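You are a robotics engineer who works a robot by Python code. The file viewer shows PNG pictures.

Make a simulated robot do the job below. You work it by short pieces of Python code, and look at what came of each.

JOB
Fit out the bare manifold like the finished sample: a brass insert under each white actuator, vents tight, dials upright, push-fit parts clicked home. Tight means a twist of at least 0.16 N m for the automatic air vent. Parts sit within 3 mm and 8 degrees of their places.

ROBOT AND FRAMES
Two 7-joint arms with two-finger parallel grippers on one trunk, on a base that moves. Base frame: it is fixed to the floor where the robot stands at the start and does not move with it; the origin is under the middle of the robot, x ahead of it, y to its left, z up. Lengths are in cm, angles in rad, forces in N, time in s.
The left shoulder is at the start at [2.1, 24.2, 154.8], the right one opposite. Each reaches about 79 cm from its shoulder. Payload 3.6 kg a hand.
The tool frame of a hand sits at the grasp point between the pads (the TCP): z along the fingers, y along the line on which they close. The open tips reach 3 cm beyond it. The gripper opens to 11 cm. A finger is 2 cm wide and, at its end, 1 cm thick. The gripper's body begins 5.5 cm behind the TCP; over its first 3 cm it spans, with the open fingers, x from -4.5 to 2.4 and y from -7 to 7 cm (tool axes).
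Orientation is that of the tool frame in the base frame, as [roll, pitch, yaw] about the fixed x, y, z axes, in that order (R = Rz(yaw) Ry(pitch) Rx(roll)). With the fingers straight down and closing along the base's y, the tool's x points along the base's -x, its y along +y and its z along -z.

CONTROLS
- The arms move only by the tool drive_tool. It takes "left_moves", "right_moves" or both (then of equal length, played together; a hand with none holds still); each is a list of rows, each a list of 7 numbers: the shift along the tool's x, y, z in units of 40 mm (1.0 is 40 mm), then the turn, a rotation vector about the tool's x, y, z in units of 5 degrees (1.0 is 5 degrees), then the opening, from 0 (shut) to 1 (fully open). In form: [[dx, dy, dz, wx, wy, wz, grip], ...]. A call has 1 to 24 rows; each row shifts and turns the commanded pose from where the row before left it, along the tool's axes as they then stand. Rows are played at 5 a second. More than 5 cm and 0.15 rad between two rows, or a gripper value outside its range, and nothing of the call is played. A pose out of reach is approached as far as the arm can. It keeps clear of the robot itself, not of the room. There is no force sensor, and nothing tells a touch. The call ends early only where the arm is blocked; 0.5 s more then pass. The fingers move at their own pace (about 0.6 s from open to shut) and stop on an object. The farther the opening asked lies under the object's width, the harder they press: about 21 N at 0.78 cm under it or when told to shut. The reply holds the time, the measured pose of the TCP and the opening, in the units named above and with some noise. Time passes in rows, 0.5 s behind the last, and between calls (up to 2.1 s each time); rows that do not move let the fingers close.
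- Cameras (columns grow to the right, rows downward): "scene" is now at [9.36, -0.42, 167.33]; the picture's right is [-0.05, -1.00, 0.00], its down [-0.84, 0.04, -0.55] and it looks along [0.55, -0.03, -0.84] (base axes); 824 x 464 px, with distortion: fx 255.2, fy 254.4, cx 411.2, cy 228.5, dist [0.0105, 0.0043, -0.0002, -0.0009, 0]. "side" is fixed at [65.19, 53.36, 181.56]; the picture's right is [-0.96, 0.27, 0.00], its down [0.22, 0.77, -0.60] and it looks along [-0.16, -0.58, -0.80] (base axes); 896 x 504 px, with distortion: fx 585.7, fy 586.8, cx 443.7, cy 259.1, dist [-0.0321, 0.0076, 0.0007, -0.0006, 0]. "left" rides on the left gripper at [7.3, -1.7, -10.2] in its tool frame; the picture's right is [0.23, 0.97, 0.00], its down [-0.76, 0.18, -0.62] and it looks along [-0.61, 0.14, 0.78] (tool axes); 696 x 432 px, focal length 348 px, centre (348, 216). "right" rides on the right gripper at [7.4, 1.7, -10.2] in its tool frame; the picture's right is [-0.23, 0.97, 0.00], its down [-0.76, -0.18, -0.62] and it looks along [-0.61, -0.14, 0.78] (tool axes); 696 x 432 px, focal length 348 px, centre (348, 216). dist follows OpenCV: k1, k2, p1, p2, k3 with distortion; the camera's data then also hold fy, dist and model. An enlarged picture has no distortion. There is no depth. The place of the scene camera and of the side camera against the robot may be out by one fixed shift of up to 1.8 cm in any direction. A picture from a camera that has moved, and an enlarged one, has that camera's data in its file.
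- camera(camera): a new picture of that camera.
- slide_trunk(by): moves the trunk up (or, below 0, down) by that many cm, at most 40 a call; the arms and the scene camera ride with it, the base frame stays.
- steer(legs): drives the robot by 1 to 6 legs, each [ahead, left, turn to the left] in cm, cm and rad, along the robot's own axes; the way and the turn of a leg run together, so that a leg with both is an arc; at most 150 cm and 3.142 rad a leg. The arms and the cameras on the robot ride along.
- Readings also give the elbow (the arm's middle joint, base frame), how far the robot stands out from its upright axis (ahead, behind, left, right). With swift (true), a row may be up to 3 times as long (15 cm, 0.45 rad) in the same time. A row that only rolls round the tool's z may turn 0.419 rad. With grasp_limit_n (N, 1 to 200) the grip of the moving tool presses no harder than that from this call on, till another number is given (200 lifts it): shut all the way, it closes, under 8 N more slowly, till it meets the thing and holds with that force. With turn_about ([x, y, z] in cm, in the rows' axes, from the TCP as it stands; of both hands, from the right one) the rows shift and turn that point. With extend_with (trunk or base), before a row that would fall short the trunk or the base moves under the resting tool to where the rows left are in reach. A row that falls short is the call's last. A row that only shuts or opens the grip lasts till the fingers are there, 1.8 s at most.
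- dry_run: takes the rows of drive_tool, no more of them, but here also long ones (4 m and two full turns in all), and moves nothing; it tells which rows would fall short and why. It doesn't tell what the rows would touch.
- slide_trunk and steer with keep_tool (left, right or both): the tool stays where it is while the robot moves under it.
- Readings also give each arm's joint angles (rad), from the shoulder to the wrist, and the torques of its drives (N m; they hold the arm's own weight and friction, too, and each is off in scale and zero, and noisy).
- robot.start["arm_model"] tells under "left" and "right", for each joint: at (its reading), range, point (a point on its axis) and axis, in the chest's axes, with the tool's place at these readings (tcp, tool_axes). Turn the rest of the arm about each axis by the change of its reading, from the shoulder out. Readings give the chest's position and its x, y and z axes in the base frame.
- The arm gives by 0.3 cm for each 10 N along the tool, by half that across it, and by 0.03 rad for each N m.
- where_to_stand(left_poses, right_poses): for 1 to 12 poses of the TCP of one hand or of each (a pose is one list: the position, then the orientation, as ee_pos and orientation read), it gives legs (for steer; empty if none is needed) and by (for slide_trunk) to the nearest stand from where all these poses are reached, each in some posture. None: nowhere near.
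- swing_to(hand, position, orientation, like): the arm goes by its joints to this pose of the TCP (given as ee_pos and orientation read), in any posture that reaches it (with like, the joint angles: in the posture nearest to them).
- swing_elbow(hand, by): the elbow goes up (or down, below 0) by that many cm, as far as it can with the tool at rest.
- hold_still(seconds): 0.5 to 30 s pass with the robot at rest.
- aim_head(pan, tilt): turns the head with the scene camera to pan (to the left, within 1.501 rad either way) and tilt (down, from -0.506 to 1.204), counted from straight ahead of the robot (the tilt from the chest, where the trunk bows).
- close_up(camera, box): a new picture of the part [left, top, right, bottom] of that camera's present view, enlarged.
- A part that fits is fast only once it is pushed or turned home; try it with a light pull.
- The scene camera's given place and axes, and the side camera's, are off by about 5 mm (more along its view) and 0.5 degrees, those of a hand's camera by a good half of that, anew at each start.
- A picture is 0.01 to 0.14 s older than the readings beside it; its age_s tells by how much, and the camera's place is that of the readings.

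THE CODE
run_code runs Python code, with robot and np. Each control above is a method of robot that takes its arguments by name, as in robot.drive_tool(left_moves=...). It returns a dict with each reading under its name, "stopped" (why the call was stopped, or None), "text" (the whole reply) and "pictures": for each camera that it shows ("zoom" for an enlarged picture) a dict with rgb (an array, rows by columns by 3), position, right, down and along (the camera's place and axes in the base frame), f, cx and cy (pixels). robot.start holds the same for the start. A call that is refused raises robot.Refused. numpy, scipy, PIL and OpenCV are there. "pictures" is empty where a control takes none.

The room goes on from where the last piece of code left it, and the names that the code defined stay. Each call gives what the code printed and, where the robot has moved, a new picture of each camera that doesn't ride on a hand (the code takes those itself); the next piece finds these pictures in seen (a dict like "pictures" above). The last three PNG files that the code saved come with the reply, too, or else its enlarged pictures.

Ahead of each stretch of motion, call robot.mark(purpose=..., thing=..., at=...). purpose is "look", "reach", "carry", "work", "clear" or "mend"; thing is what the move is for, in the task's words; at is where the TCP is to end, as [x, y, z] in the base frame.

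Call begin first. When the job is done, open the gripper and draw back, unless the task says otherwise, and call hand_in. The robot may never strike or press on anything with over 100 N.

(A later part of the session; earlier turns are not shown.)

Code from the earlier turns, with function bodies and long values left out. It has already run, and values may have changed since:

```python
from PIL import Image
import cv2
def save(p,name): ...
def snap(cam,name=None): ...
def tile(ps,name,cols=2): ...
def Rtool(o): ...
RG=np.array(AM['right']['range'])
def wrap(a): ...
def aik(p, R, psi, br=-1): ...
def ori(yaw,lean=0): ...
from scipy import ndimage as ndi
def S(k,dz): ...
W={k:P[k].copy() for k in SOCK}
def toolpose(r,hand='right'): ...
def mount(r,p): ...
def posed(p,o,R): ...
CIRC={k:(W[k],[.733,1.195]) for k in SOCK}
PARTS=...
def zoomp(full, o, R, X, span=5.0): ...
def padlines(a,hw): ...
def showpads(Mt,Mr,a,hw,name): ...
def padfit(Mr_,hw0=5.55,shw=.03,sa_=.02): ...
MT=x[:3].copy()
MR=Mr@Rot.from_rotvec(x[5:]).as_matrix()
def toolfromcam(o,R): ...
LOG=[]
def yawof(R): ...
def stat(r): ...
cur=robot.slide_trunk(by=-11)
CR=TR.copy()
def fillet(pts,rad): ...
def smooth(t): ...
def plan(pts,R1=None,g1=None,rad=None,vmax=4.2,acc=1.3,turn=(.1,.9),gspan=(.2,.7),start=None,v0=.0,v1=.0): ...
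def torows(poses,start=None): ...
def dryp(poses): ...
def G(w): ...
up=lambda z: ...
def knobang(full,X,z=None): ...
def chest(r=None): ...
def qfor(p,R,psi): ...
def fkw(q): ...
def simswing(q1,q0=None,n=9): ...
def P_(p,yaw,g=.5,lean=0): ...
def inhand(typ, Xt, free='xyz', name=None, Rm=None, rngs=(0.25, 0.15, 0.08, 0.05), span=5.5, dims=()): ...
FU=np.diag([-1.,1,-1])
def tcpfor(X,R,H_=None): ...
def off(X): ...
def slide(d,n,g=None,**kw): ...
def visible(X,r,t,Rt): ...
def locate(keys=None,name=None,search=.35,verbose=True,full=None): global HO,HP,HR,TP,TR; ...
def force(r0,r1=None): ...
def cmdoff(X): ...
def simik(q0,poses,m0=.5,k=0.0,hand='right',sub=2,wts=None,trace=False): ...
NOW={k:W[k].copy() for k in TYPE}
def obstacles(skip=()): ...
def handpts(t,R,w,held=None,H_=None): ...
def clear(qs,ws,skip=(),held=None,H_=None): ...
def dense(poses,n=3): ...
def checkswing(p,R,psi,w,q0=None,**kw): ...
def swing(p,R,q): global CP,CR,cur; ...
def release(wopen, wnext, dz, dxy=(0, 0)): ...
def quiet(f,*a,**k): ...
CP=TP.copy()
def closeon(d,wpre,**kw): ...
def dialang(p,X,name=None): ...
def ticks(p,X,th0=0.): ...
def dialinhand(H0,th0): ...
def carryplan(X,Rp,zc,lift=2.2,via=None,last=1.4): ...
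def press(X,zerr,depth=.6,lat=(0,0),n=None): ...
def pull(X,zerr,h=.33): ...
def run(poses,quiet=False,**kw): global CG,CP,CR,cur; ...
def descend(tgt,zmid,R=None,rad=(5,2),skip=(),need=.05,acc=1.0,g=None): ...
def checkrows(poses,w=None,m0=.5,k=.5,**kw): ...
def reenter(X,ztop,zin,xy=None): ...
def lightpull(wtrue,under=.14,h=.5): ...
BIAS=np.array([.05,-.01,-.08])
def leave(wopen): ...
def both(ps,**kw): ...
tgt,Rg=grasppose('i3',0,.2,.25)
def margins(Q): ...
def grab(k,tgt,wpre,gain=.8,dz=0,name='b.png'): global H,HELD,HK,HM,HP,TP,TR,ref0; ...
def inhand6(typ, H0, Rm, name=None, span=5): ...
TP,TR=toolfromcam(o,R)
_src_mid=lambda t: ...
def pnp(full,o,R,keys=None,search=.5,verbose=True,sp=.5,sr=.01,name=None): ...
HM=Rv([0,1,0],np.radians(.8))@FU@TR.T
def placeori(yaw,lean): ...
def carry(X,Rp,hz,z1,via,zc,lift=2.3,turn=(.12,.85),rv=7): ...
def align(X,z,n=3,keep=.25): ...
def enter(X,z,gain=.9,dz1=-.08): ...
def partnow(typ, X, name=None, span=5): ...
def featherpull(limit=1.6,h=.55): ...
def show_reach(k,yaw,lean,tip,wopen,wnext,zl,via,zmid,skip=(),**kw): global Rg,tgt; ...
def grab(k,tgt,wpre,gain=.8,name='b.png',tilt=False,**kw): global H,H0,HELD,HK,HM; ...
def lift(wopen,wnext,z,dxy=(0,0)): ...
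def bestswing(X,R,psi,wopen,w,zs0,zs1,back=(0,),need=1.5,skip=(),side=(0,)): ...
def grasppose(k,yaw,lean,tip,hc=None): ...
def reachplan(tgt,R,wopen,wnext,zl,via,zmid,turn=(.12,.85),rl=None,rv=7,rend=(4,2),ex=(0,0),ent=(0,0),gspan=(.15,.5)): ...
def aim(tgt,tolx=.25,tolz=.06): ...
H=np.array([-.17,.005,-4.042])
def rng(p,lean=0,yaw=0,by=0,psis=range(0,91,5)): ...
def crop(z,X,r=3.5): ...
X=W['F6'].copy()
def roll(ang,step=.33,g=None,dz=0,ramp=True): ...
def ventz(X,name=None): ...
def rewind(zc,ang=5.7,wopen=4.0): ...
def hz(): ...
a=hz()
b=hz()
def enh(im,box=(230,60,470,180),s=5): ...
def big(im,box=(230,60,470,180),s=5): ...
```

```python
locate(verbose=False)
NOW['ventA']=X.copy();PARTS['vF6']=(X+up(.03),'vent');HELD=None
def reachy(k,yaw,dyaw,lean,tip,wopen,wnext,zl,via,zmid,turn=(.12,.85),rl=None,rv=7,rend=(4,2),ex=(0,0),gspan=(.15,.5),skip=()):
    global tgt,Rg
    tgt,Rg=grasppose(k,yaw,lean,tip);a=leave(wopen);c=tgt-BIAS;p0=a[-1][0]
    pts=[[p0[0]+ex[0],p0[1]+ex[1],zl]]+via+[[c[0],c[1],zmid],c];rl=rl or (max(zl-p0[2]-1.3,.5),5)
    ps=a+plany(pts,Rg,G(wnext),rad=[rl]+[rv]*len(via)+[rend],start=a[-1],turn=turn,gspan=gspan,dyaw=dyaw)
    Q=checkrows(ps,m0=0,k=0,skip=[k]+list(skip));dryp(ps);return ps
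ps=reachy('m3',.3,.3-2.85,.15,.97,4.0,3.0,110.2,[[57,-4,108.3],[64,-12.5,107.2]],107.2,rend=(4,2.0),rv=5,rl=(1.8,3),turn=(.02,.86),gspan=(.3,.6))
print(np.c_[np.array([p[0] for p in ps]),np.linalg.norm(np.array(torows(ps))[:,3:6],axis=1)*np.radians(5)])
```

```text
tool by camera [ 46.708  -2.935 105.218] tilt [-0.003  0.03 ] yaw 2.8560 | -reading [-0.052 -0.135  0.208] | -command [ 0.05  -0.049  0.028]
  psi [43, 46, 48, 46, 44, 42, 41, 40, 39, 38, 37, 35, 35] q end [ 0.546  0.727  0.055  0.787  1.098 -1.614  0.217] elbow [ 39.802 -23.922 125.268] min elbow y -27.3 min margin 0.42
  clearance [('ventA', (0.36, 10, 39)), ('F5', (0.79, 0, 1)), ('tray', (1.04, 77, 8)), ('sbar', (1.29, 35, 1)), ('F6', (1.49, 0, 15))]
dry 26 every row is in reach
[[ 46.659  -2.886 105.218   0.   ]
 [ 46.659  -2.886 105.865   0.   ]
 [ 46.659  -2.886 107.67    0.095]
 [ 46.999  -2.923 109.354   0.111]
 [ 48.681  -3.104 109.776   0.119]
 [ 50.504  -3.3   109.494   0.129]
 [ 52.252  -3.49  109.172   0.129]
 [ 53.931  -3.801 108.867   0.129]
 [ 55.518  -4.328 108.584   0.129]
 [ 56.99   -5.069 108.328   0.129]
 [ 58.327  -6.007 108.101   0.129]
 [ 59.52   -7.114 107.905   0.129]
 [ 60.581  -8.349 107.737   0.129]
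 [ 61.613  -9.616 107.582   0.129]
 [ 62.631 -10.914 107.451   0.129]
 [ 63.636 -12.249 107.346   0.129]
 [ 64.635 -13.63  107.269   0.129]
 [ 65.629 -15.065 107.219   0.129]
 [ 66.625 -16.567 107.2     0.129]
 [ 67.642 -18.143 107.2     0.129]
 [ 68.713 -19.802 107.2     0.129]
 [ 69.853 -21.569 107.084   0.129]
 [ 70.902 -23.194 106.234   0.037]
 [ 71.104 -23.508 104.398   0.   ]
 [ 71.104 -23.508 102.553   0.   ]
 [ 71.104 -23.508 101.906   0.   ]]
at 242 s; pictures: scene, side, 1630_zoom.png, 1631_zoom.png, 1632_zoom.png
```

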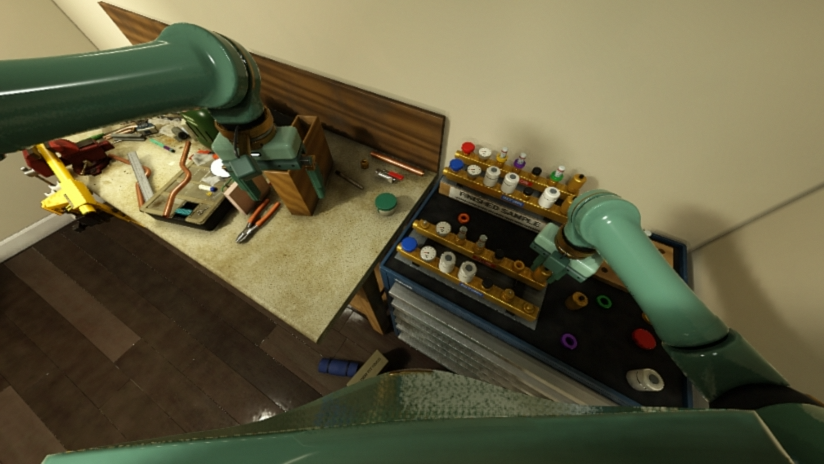

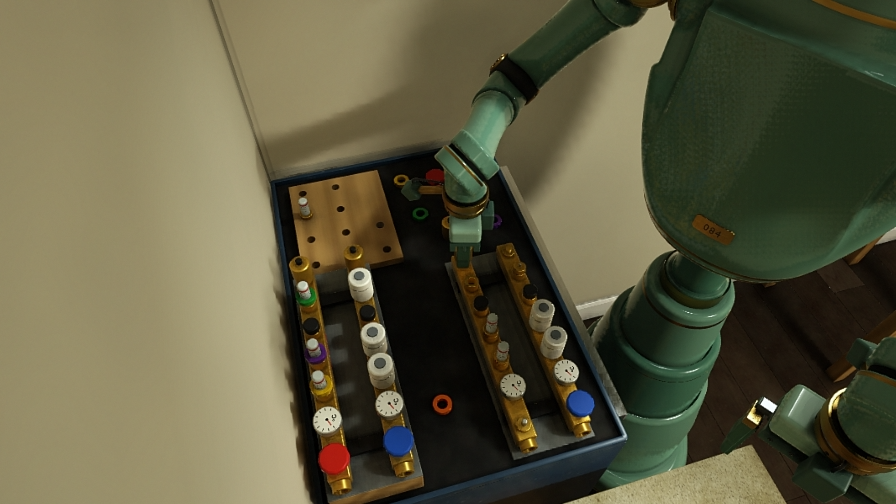

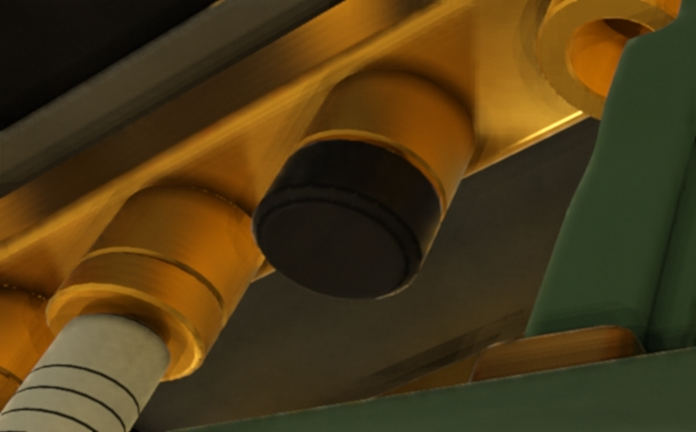

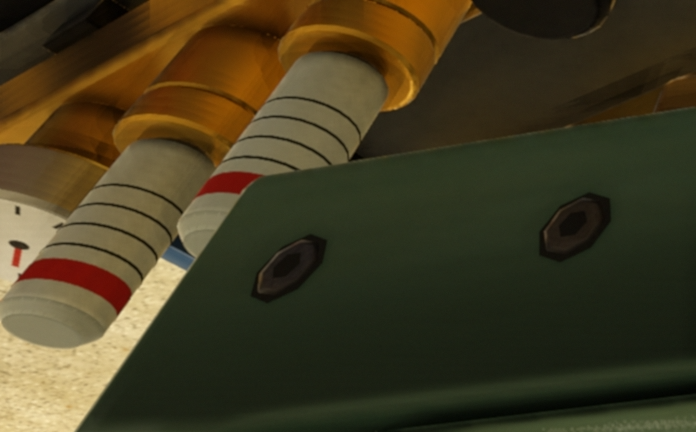

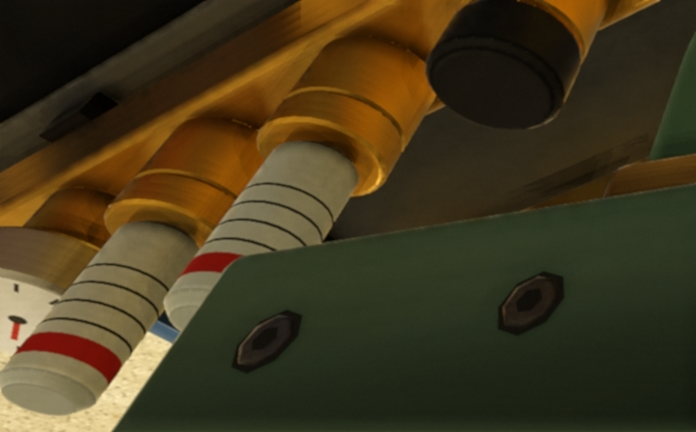

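```python
run(roll(.75,step=.4,ramp=False));print('lag',wrap(yawof(Rtool(cur['right_orientation']))-yawof(CR)))
```

```text
t 242.4 pos [46.49, -2.59, 105.09] ori [-3.141, -0.004, -1.036] w 3.02 elbow [30.01, -25.83, 118.13] psi 42 
  q [0.098, 0.609, -0.246, 1.997, 1.525, -2.368, -0.206] tau [8.73, 5.26, 4.3, 4.82, 0.27, 0.45, 0.13] chest [2.08, 5.69, 143.67] stopped None
lag 0.005595024198108867
at 242 s; pictures: scene, side
```

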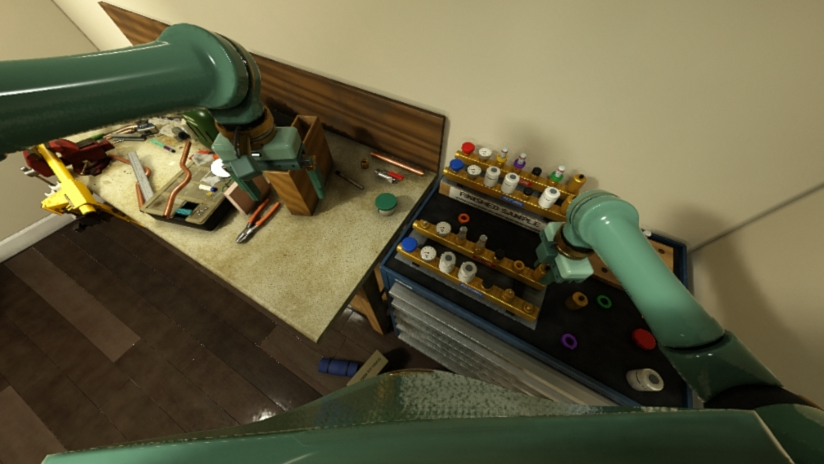

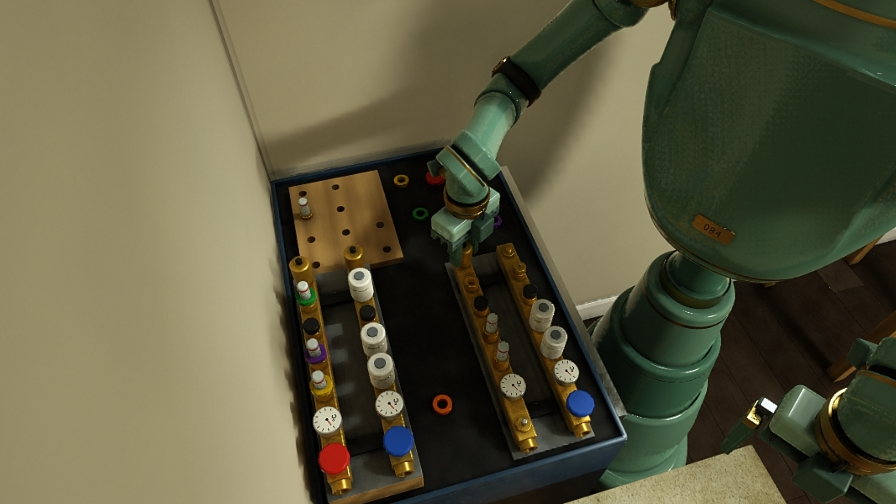

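```python
for i in range(2):
    r=robot.hold_still(seconds=.5);print(r['time_s'],r['right_joint torques'],r['right_joint angles'][6],wrap(yawof(Rtool(r['right_orientation']))-yawof(CR)),r['right_grip_width'])
cur=r
```

```text
242.9 [8.21, 6.17, 4.96, 4.6, 0.02, 0.14, 0.12] -0.208 0.005595024198108867 3.03
243.4 [8.22, 5.79, 5.01, 4.61, -0.08, 0.07, 0.12] -0.208 0.005595024198108867 3.03
at 243 s; pictures: scene, side
```

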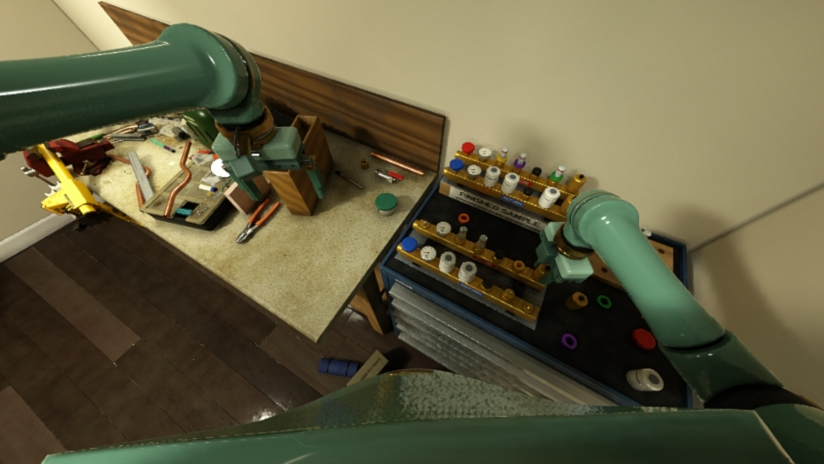

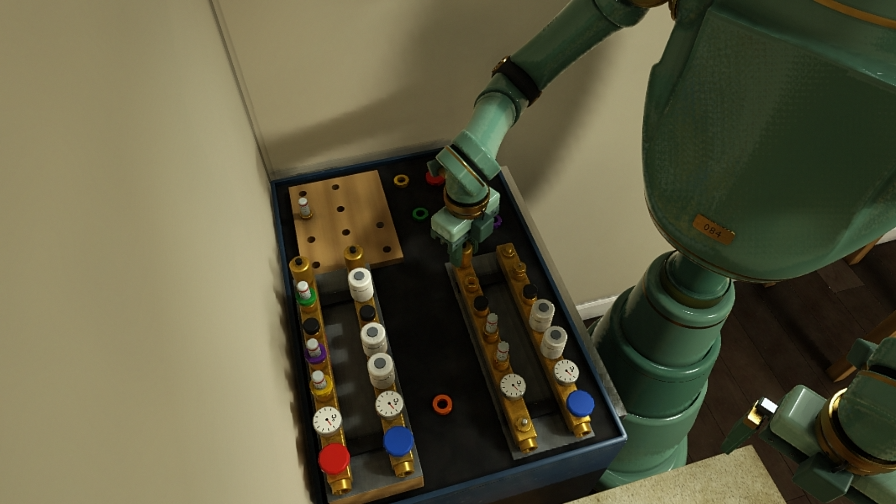

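```python
locate(verbose=False)
ps=reachy('m3',.3,.3-2.1,.15,.97,4.0,3.0,110.2,[[57,-4.5,108.3],[64,-12.5,107.2]],107.2,rend=(4,2.0),rv=5,rl=(1.8,3),turn=(.02,.86),gspan=(.3,.6))
robot.mark(purpose='reach',thing='flow meter',at=[float(a) for a in tgt])
run(ps,grasp_limit_n=200)
locate(full='a.png',name='b.png');print('err',TP-tgt);ventz(W['F6'],'c.png')
```

```text
pnp ['R6', 'vF6'] rms 0.16 sd [0.032 0.038 0.05 ]
tool by camera [ 46.576  -2.793 105.221] tilt [ 0.113 -0.099] yaw 2.1073 | -reading [ 0.076 -0.203  0.131] | -command [-0.082  0.093  0.031]
  psi [42, 44, 46, 42, 39, 37, 36, 35, 33, 33, 33] q end [ 0.547  0.711  0.09   0.78   1.066 -1.617  0.201] elbow [ 39.815 -23.54  125.275] min elbow y -27.1 min margin 0.41
  clearance [('ventA', (0.27, 10, 39)), ('tray', (1.04, 62, 8)), ('F6', (1.51, 2, 39)), ('barF', (1.92, 2, 0)), ('sbar', (2.07, 27, 1))]
dry 21 every row is in reach
t 248.3 pos [71.32, -23.29, 101.72] ori [3.141, 0.149, -2.839] w 3.03 elbow [39.96, -23.82, 125.21] psi 35 
  q [0.553, 0.721, 0.054, 0.773, 1.086, -1.606, 0.208] tau [12.19, 10.99, 3.27, 5.46, 0.12, 0.24, 0.05] chest [2.18, 5.74, 143.86] stopped None
pnp ['h_i3', 'h_m1', 'h_m2', 'm3'] rms 0.51 sd [0.029 0.03  0.028]
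tool by camera [ 71.208 -23.417 101.879] tilt [8.246 2.438] yaw 0.3004 | -reading [-0.112 -0.127  0.159] | -command [ 0.103  0.09  -0.027]
err [0.053 0.1   0.053]
vent above seat (side) 0.046 [0.86] q7 0.208 tau7 0.05
at 248 s; pictures: scene, side, b.png, a.png, c.png
```

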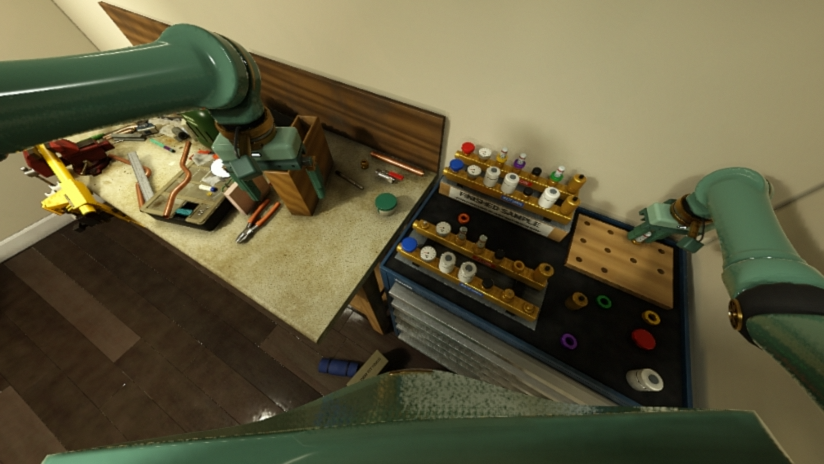

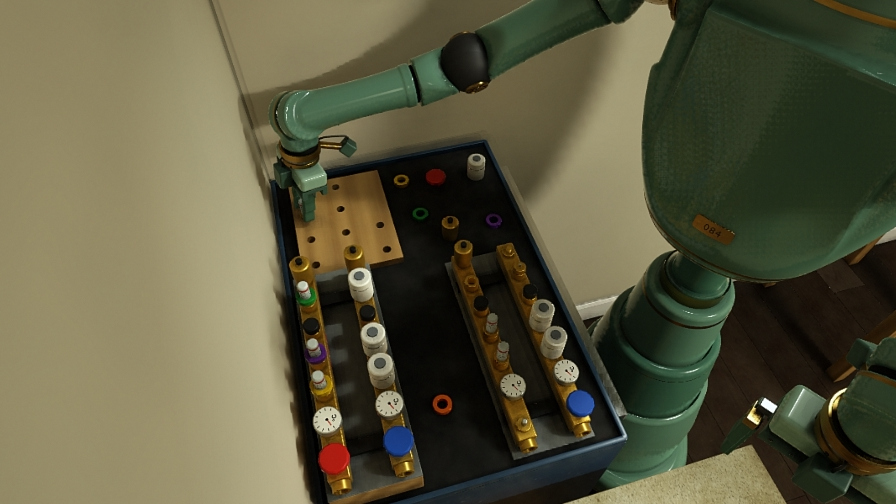

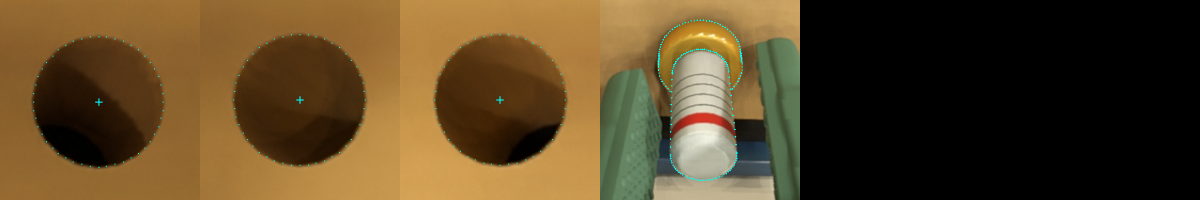

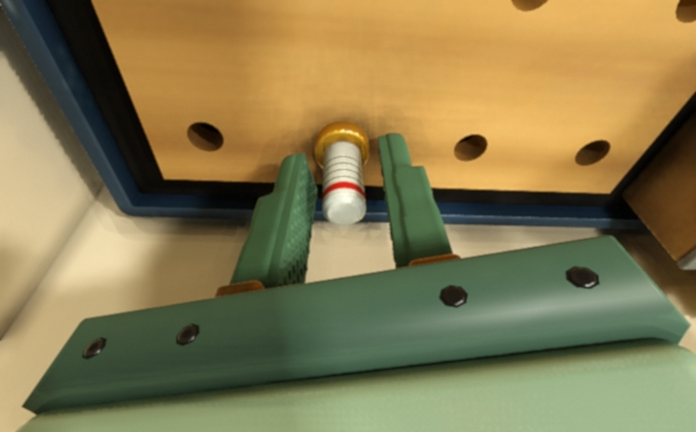

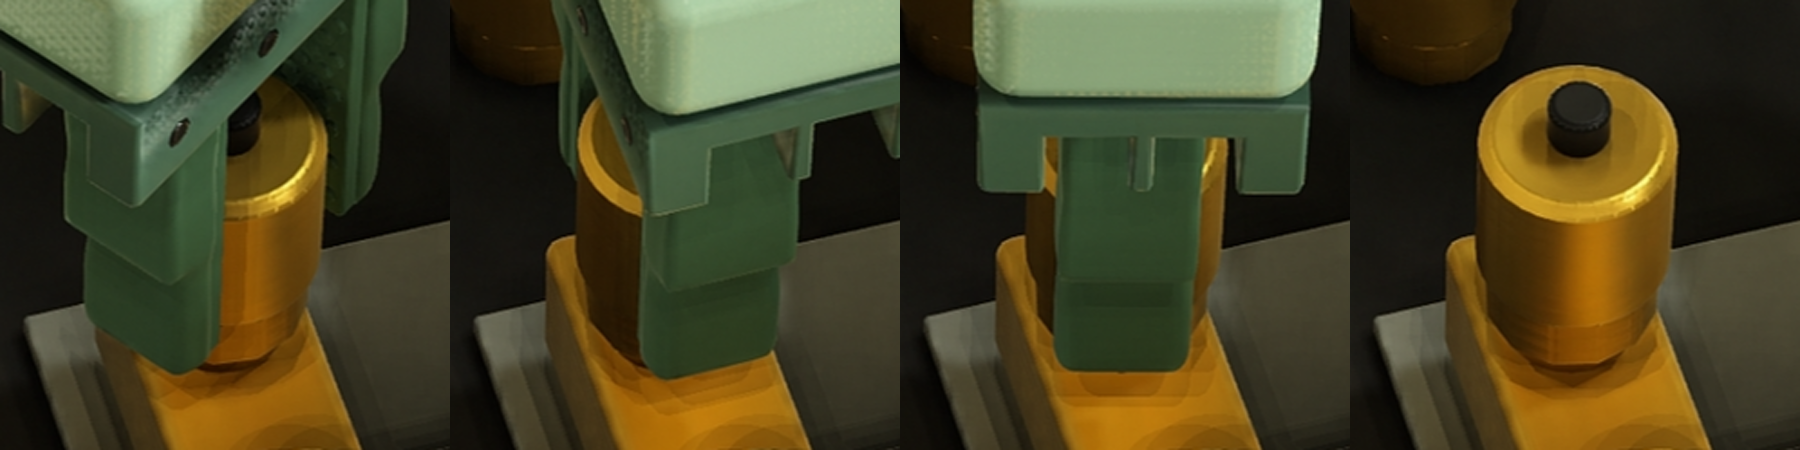

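```python
grab('m3',aim(tgt),2.8)
X=W['F5'];Rp=placeori(1.0,.15)
ps=carry(X,Rp,2.05,105.6,[[63,-12.5,106.2],[54.5,0,109.0]],109.2,rv=5,turn=(.35,.9))
Q=checkrows(ps,w=1.6,m0=0,k=0,skip=['m3'],held=(.7,-1.5),H_=H);dryp(ps)
print(np.array([p[0] for p in ps]))
s=qfor(tcpfor(X,Rp),Rp,42);clear([s[0]],[2.9],skip=['m3'])
```

```text
tool by camera [ 71.169 -23.566 101.858] tilt [8.223 2.418] yaw 0.3015 | -reading [-0.121 -0.136  0.158] | -command [ 0.064  0.003 -0.047]
w 1.49 moved [-0.039 -0.149 -0.021] asked [ 0.    -0.061  0.   ] expected [-0.366  0.06  -4.11 ] F [-0.58  -0.027  0.472]
in hand (upright tool frame) [-0.356  0.004 -4.11 ] [0.32] 
  psi [35, 35, 36, 35, 34, 34, 34] q end [ 0.127  0.502 -0.227  2.071  1.443 -2.355  0.901] elbow [ 29.415 -22.895 116.865] min elbow y -25.3 min margin 0.44
  clearance [('tray', (-1.22, 0, 51)), ('mat', (0.43, 0, 51)), ('F5', (0.62, 41, 51)), ('sbase', (0.81, 22, 52)), ('ventA', (1.86, 41, 9))]
dry 14 every row is in reach
[[ 71.104 -23.569 102.593]
 [ 71.099 -23.561 104.33 ]
 [ 70.357 -22.549 105.388]
 [ 68.637 -20.199 105.783]
 [ 66.259 -16.952 105.959]
 [ 63.827 -13.591 106.233]
 [ 61.457 -10.216 106.745]
 [ 59.351  -7.133 107.402]
 [ 57.386  -4.244 108.049]
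 [ 55.008  -1.452 108.659]
 [ 51.532   0.63  109.058]
 [ 48.437   1.414 109.056]
 [ 46.654   1.83  108.557]
 [ 46.444   1.879 107.942]]
  clearance [('F5', (1.1, 0, 31)), ('ventA', (1.52, 0, 10)), ('cap2', (1.83, 0, 25)), ('F4', (2.25, 0, 25)), ('barF', (2.41, 0, 31))]
at 249 s; pictures: scene, side, a.png, b.png
```

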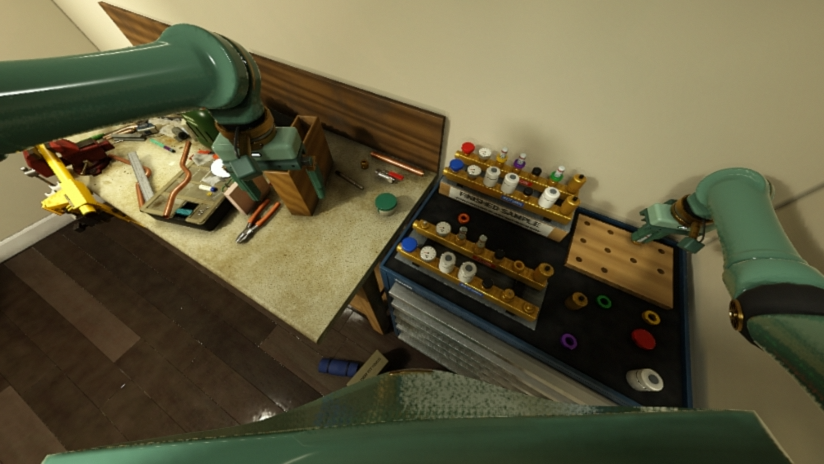

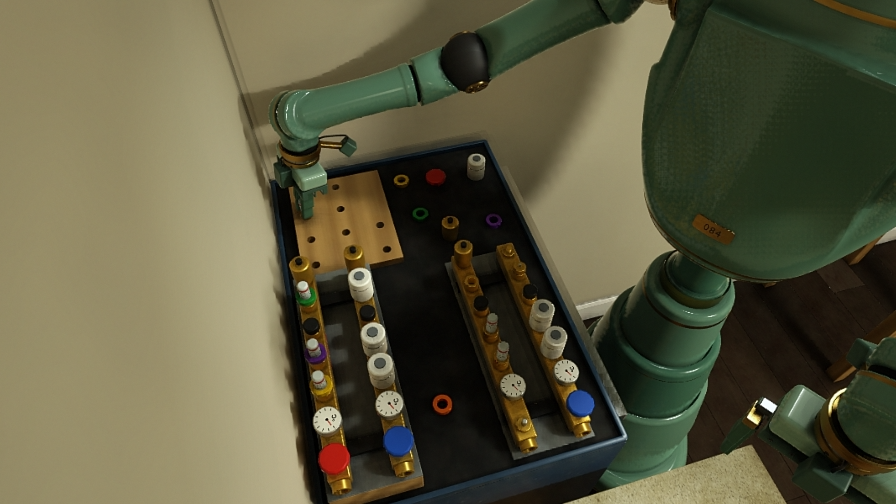

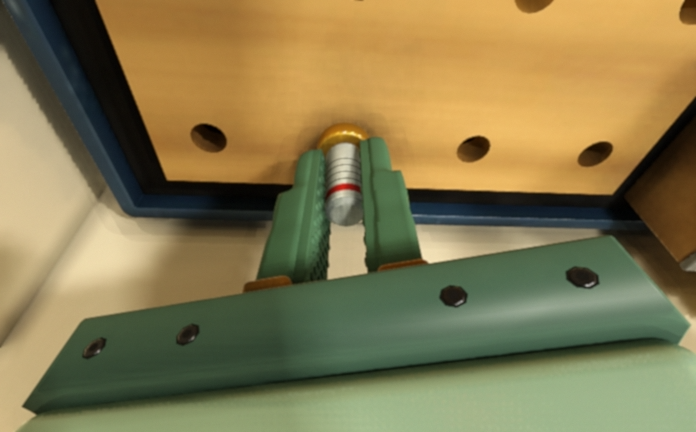

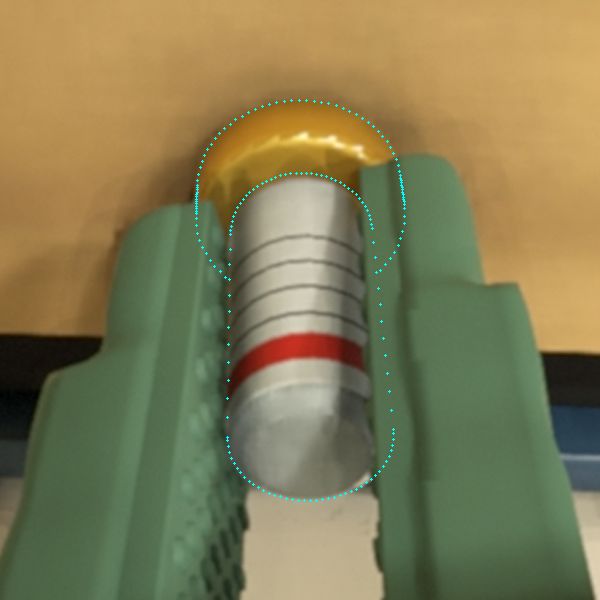

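```python
ps=carry(X,Rp,2.05,105.8,[[61.5,-12.8,106.6],[53.5,0,109.0]],109.2,rv=5,turn=(.35,.9))
Q=checkrows(ps,w=1.6,m0=0,k=0,skip=['m3'],held=(.7,-1.5),H_=H);dryp(ps)
robot.mark(purpose='carry',thing='flow meter',at=[float(a) for a in tcpfor(X,Rp)])
run(ps);CIRC.pop('F5');locate(full='a.png',name='c.png');ref0=cur;print(off(X))
H6,R6_=inhand6('meterS',H,HM,'b.png',span=8)
```

```text
psi [35, 35, 36, 36, 36, 35, 35] q end [ 0.13   0.509 -0.234  2.071  1.444 -2.347  0.903] elbow [ 29.554 -23.04  116.979] min elbow y -25.8 min margin 0.44
  clearance [('tray', (-1.22, 0, 51)), ('mat', (0.43, 0, 51)), ('F5', (0.62, 41, 51)), ('ventA', (1.86, 41, 9)), ('sbase', (2.01, 22, 52))]
dry 14 every row is in reach
t 252.3 pos [46.41, 2.12, 107.77] ori [-3.136, 0.148, -2.142] w 1.49 elbow [29.76, -22.83, 116.72] psi 35 
  q [0.134, 0.51, -0.239, 2.072, 1.45, -2.354, 0.915] tau [8.42, 4.06, 4.4, 5.13, 0.14, 0.21, -0.03] chest [2.16, 5.71, 143.86] stopped None
pnp ['h_cap1', 'capR4', 'aR2', 'aR3', 'vF6'] rms 0.35 sd [0.028 0.028 0.02 ]
tool by camera [ 46.384   1.929 107.985] tilt [4.814 6.909] yaw 0.9980 | -reading [-0.026 -0.191  0.215] | -command [-0.06   0.05   0.044]
[-0.105  0.044  2.173]
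in hand [-0.324 -0.025 -4.286] tilt deg [2.529 0.389] sd [0.023 0.008 0.049 0.339 0.23 ] inl 0.78
at 252 s; pictures: scene, side, c.png, a.png, b.png
```

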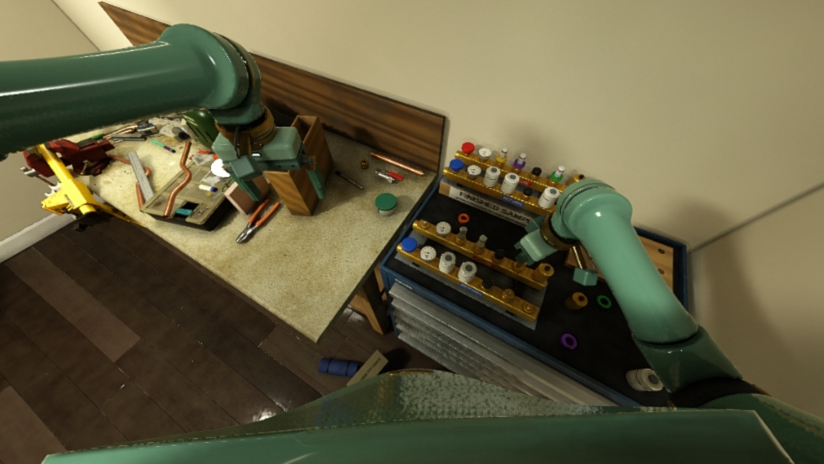

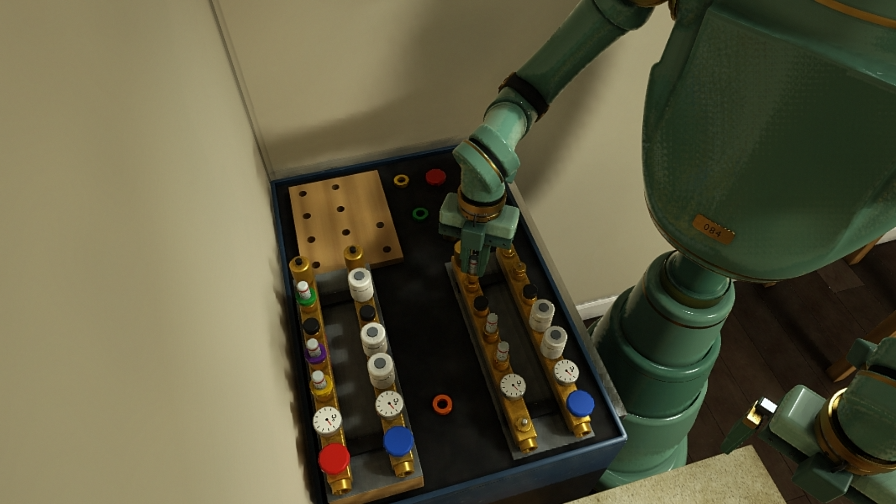

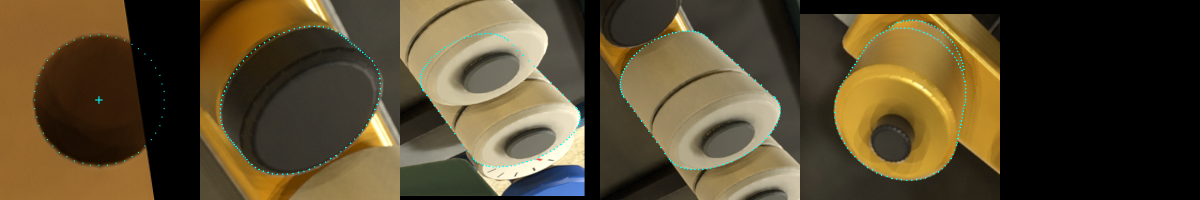

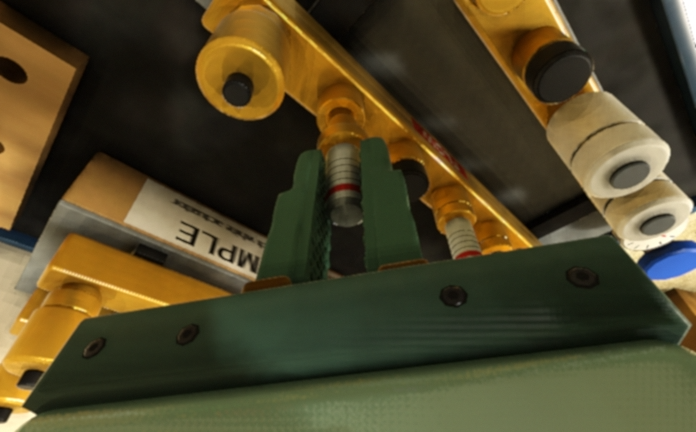

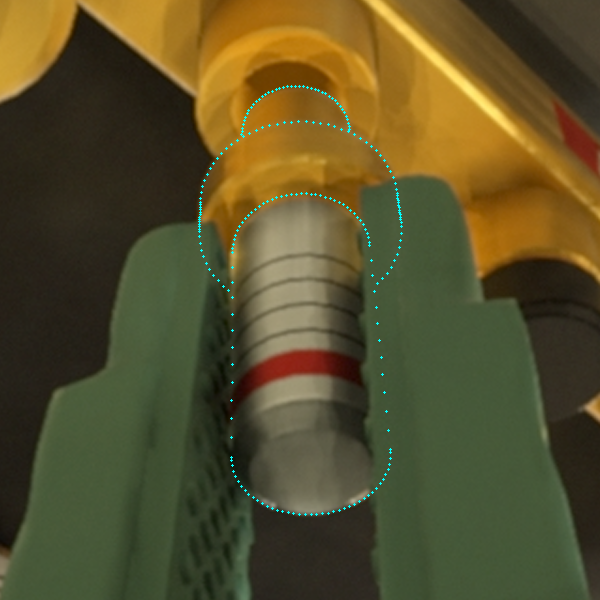

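```python
H=np.array([-.40,0.,-4.11])
align(X,1.68)
e,zerr=enter(X,.8);save(HP,'a.png')
```

```text
tool by camera [ 46.447   2.101 107.585] tilt [4.695 6.977] yaw 0.9994 | -reading [-0.013 -0.219  0.145] | -command [-0.04   0.182  0.036]
ALIGN from [-0.125  0.005  2.166] to [-0.071  0.182  1.765] cmd [-0.027  0.011  1.73 ] F [ 0.477  0.503 -0.489]
tool by camera [ 46.52    1.842 106.655] tilt [4.649 7.187] yaw 1.0000 | -reading [ 0.04  -0.208  0.315] | -command [-0.031  0.086  0.072]
ENTER from [-0.071  0.182  1.765] to [-0.001 -0.063  0.836] cmd [ 0.037 -0.152  0.764] F [ 0.903 -1.254 -0.009]
at 254 s; pictures: scene, side, a.png
```

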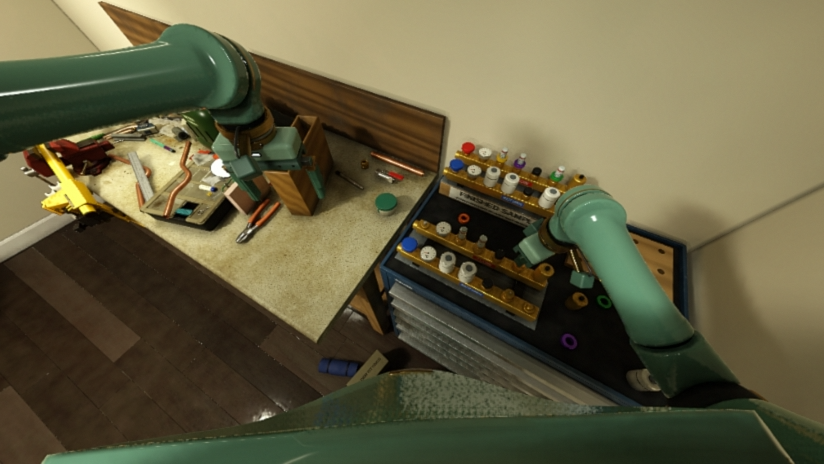

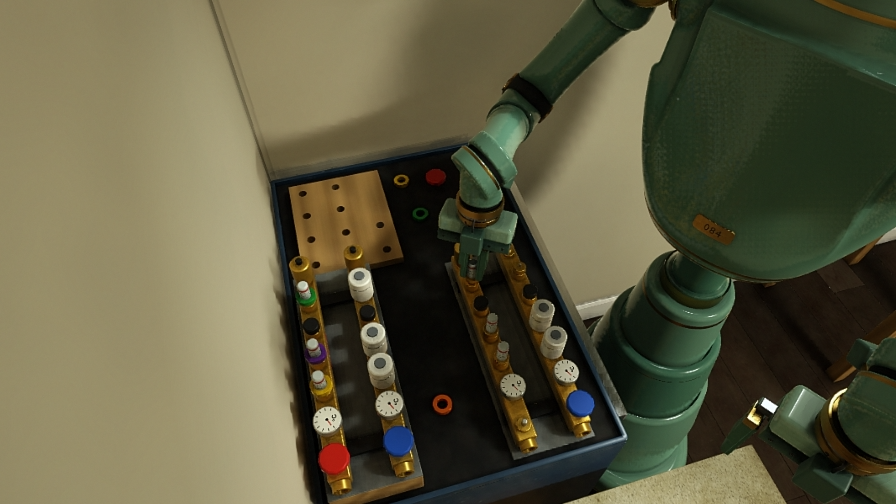

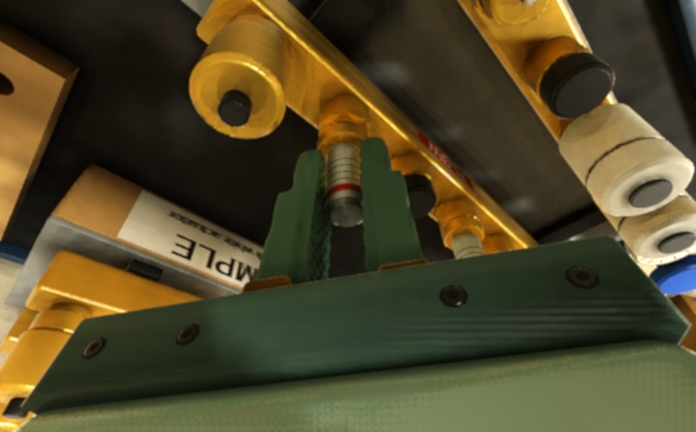

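```python
robot.mark(purpose='work',thing='flow meter',at=[float(a) for a in tcpfor(X,Rp)])
press(X+up(.05),zerr,depth=.78,lat=(-.02,.1))
partnow('meter',X,'a.png',span=7)
featherpull(2.0)
partnow('meter',X,'b.png',span=7)
```

```text
tool by camera [ 46.506   1.891 105.834] tilt [4.828 7.195] yaw 0.9994 | -reading [ 0.156 -0.229  0.144] | -command [-0.025  0.035  0.782]
PRESS off [-0.002 -0.013 -0.034] F [  1.015   1.451 -16.944] w 1.49
PART above seat 0.076 [0.27]
tool by camera [ 46.529   1.922 106.349] tilt [4.695 7.124] yaw 0.9989 | -reading [-0.021 -0.268  0.179] | -command [-0.002  0.066 -0.035]
FEATHER PULL hand rose 0.515 w 1.55 F [-0.795 -0.577  2.696]
PART above seat 0.082 [0.43]
at 257 s; pictures: scene, side, a.png, b.png
```

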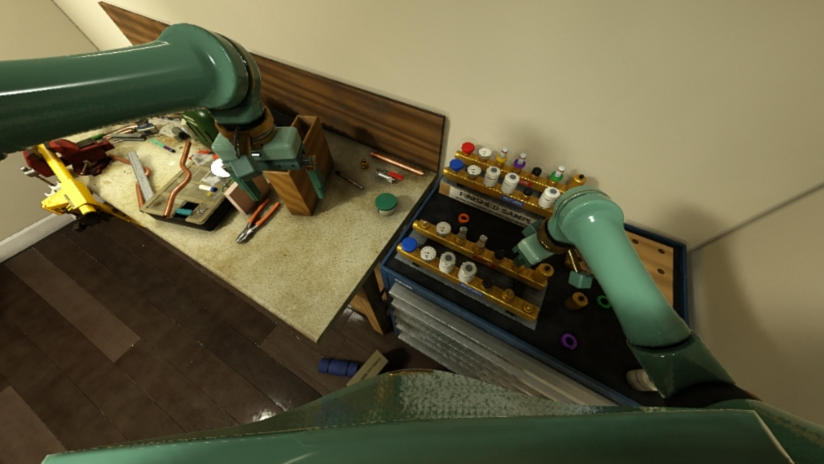

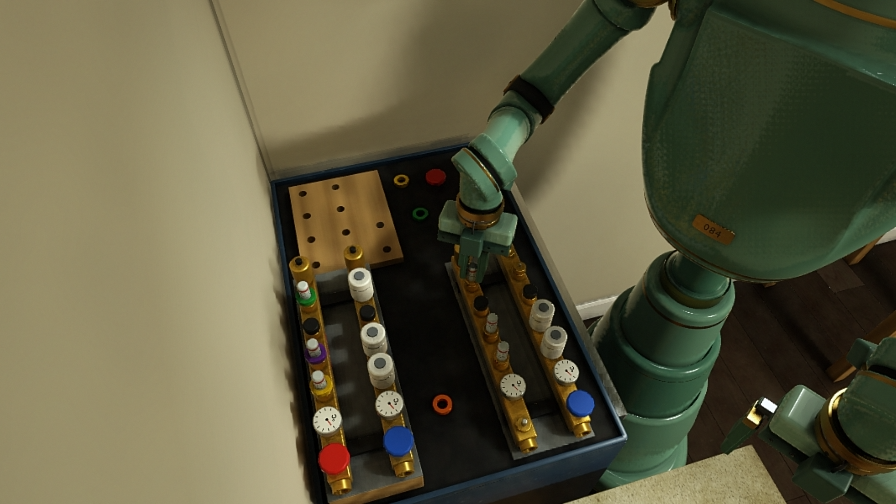

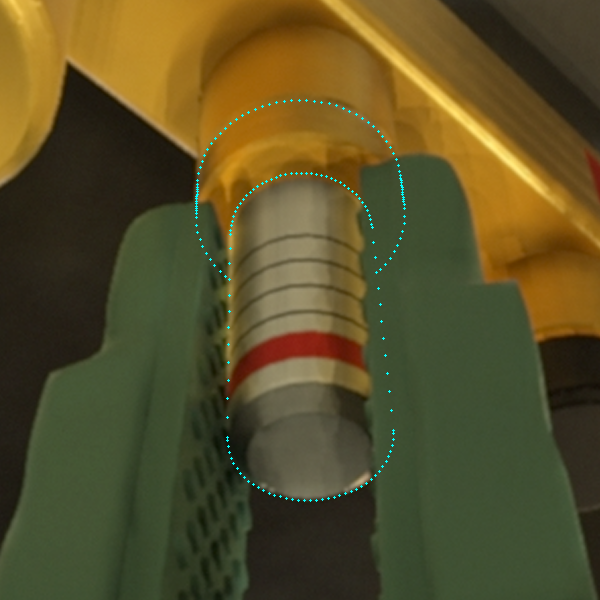

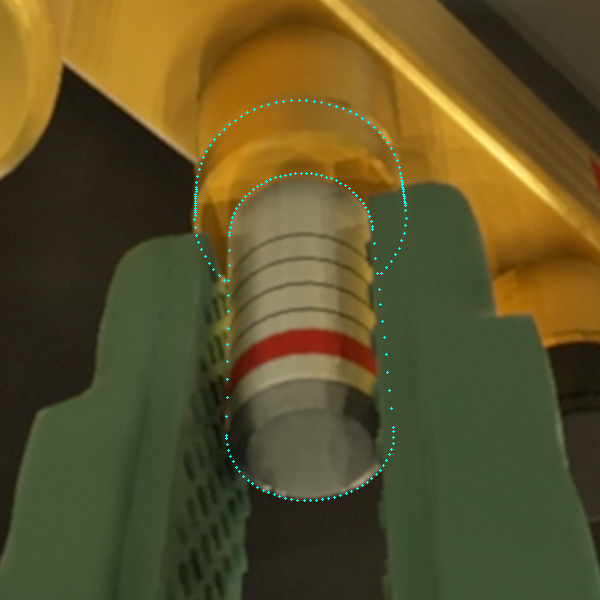

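```python
NOW['m3']=W['F5'].copy();PARTS['mF5']=(W['F5']+up(.07),'meter');HELD=None
c0,Rc0=chest()
def rng(p,lean=0,yaw=0,by=0,psis=range(-20,91,3)):
    out=[]
    for psi in psis:
        s=aik(Rc0.T@(np.array(p)-c0-up(by)),Rc0.T@ori(yaw,lean),np.radians(psi))
        if not s: continue
        q=s[0];m=np.minimum(q-RG[:,0],RG[:,1]-q);e=c0+up(by)+Rc0@s[2]
        if m[:6].min()>.1 and m[5]>.41 and e[1]>-28.0: out.append((psi,q[3],m[1]))
    return '%d..%d q4 %.2f'%(out[0][0],out[-1][0],out[0][1]) if out else '-'
T_={'actC':W['actC']+up(5),'actC+':W['actC']+up(13),'ventB':W['ventB']+up(4.5),'ventB+':W['ventB']+up(12),'red':W['red']+up(4),'red+':W['red']+up(10),'green':W['green']+up(3.2),'green+':W['green']+up(12),'yellow':W['yellow']+up(3.2),'yellow+':W['yellow']+up(9),'purple':W['purple']+up(3.2),'purple+':W['purple']+up(12),
 'F0':W['F0']+up(4),'F2':W['F2']+up(4),'F2+':W['F2']+up(9),'F3+':W['F3']+up(9),'F5+':W['F5']+up(9),'R6':W['R6']+up(4.5),'R6+':W['R6']+up(8),'R5':W['R5']+up(4),'R5+':W['R5']+up(9)}
for k,p in T_.items(): print('%-8s'%k,*['%-18s'%rng(p,by=b) for b in(6,8,10,12,14)])
```

```text
actC     -14..43 q4 1.97    -14..43 q4 1.90    -14..46 q4 1.83    -20..46 q4 1.75    -20..46 q4 1.67   
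actC+    28..37 q4 2.21     -17..40 q4 2.16    -14..40 q4 2.10    -14..40 q4 2.03    -14..43 q4 1.97   
ventB    -20..40 q4 1.78    -20..43 q4 1.71    -20..43 q4 1.63    -20..46 q4 1.55    -20..52 q4 1.47   
ventB+   25..34 q4 2.00     -20..37 q4 1.94    -20..37 q4 1.89    -20..40 q4 1.82    -20..40 q4 1.76   
red      -20..37 q4 1.71    -20..37 q4 1.64    -20..40 q4 1.56    -20..40 q4 1.48    -20..43 q4 1.39   
red+     -20..34 q4 1.89    -20..34 q4 1.84    -20..34 q4 1.77    -20..37 q4 1.71    -20..37 q4 1.64   
green    -20..40 q4 1.57    -20..43 q4 1.50    -20..46 q4 1.42    -20..49 q4 1.33    -20..55 q4 1.24   
green+   -20..34 q4 1.84    -20..34 q4 1.79    -20..37 q4 1.73    -20..37 q4 1.67    -20..40 q4 1.60   
yellow   -20..34 q4 1.41    -20..37 q4 1.33    -20..40 q4 1.24    -20..43 q4 1.15    -20..46 q4 1.04   
yellow+  -20..31 q4 1.60    -20..31 q4 1.54    -20..34 q4 1.47    -20..34 q4 1.40    -20..37 q4 1.32   
purple   -8..34 q4 1.98     -11..34 q4 1.91    -11..37 q4 1.83    -11..40 q4 1.75    -14..40 q4 1.67   
purple+  19..31 q4 2.27     -8..31 q4 2.21     -8..31 q4 2.14     -8..34 q4 2.08     -8..34 q4 2.01    
F0       -8..88 q4 0.81     -8..88 q4 0.70     -8..88 q4 0.54     -                  -                 
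F2       -17..88 q4 1.37    -20..88 q4 1.31    -20..88 q4 1.24    -20..88 q4 1.16    -20..88 q4 1.07   
F2+      -17..88 q4 1.51    -17..88 q4 1.46    -17..88 q4 1.40    -20..88 q4 1.34    -20..88 q4 1.28   
F3+      25..88 q4 1.67     -20..88 q4 1.62    -20..88 q4 1.57    -20..88 q4 1.51    -20..88 q4 1.45   
F5+      34..88 q4 1.90     25..88 q4 1.85     -20..88 q4 1.80    -20..88 q4 1.75    -20..88 q4 1.69   
R6       -17..40 q4 2.08    -20..40 q4 2.02    -20..43 q4 1.95    -20..46 q4 1.88    -20..88 q4 1.81   
R6+      28..37 q4 2.18     -17..40 q4 2.12    -17..40 q4 2.06    -20..40 q4 2.00    -20..43 q4 1.94   
R5       -20..88 q4 2.02    -20..88 q4 1.96    -20..88 q4 1.89    -20..88 q4 1.83    -20..88 q4 1.76   
R5+      37..88 q4 2.15     28..88 q4 2.10     -20..88 q4 2.04    -20..88 q4 1.99    -20..88 q4 1.93
at 257 s; pictures: none, as the robot has not moved
```

```python
robot.mark(purpose='clear',thing='flow meter',at=[float(a) for a in TP+up(9.5)])
run(leave(4.0),grasp_limit_n=200,quiet=True);before=np.array(cur['right_ee_pos']);print(cur['chest position'])
cur=robot.slide_trunk(by=9.5);stat(cur);print(cur['text'][-700:])
print('moved',np.array(cur['right_ee_pos'])-before)
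CP=CP+up(9.5);locate(full='a.png')
```

```text
[2.03, 5.65, 143.8]
t 259.7 pos [46.61, 2.03, 115.66] ori [-3.141, 0.145, -2.14] w 3.99 elbow [36.96, -28.0, 135.06] psi 66 
  q [0.394, 0.895, -0.756, 2.018, 1.412, -1.796, 0.937] tau [9.19, 6.5, 6.47, 4.21, 0.21, 0.14, -0.04] chest [1.83, 5.52, 153.34] stopped None
 [1.634, 0.773, -1.721, 1.772, 2.135, -1.756, 1.534]
left_joint torques: [16.17, 0.3, 11.19, 0.05, 0.1, -0.13, 0.15]
left_elbow: [0.49, 56.55, 154.39]
right_ee_pos: [46.61, 2.03, 115.66]
right_orientation: [-3.141, 0.145, -2.14]
right_grip_width: 3.99
right_joint angles: [0.394, 0.895, -0.756, 2.018, 1.412, -1.796, 0.937]
right_joint torques: [9.19, 6.5, 6.47, 4.21, 0.21, 0.14, -0.04]
right_elbow: [36.96, -28.0, 135.06]
trunk travel left (down, up): [-64.6, 11.7]
robot x, y, heading: [1.6, 4.83, 0.564]
stands out: [50.0, 32.1, 50.8, 55.1]
chest position: [1.83, 5.52, 153.34]
chest axes: [[0.8452, 0.5345, -0.0037], [-0.5345, 0.8452, 0.0], [0.0032, 0.0019, 1.0]]
head pan, tilt: [-0.052, 0.993]
moved [ 0.09 -0.08  9.47]
pnp ['orange', 'dR1', 'dF1', 'h_i1', 'h_cap1', 'h_m1', 'SactR5', 'F0', 'capF4', 'capR4', 'mF2', 'aR2', 'aR3', 'mF5'] rms 0.61 sd [0.023 0.02  0.017]
tool by camera [ 46.515   1.914 115.881] tilt [4.708 6.921] yaw 0.9970 | -reading [-0.095 -0.116  0.221] | -command [-0.016  0.058 -0.004]
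at 260 s; pictures: scene, side, a.png
```

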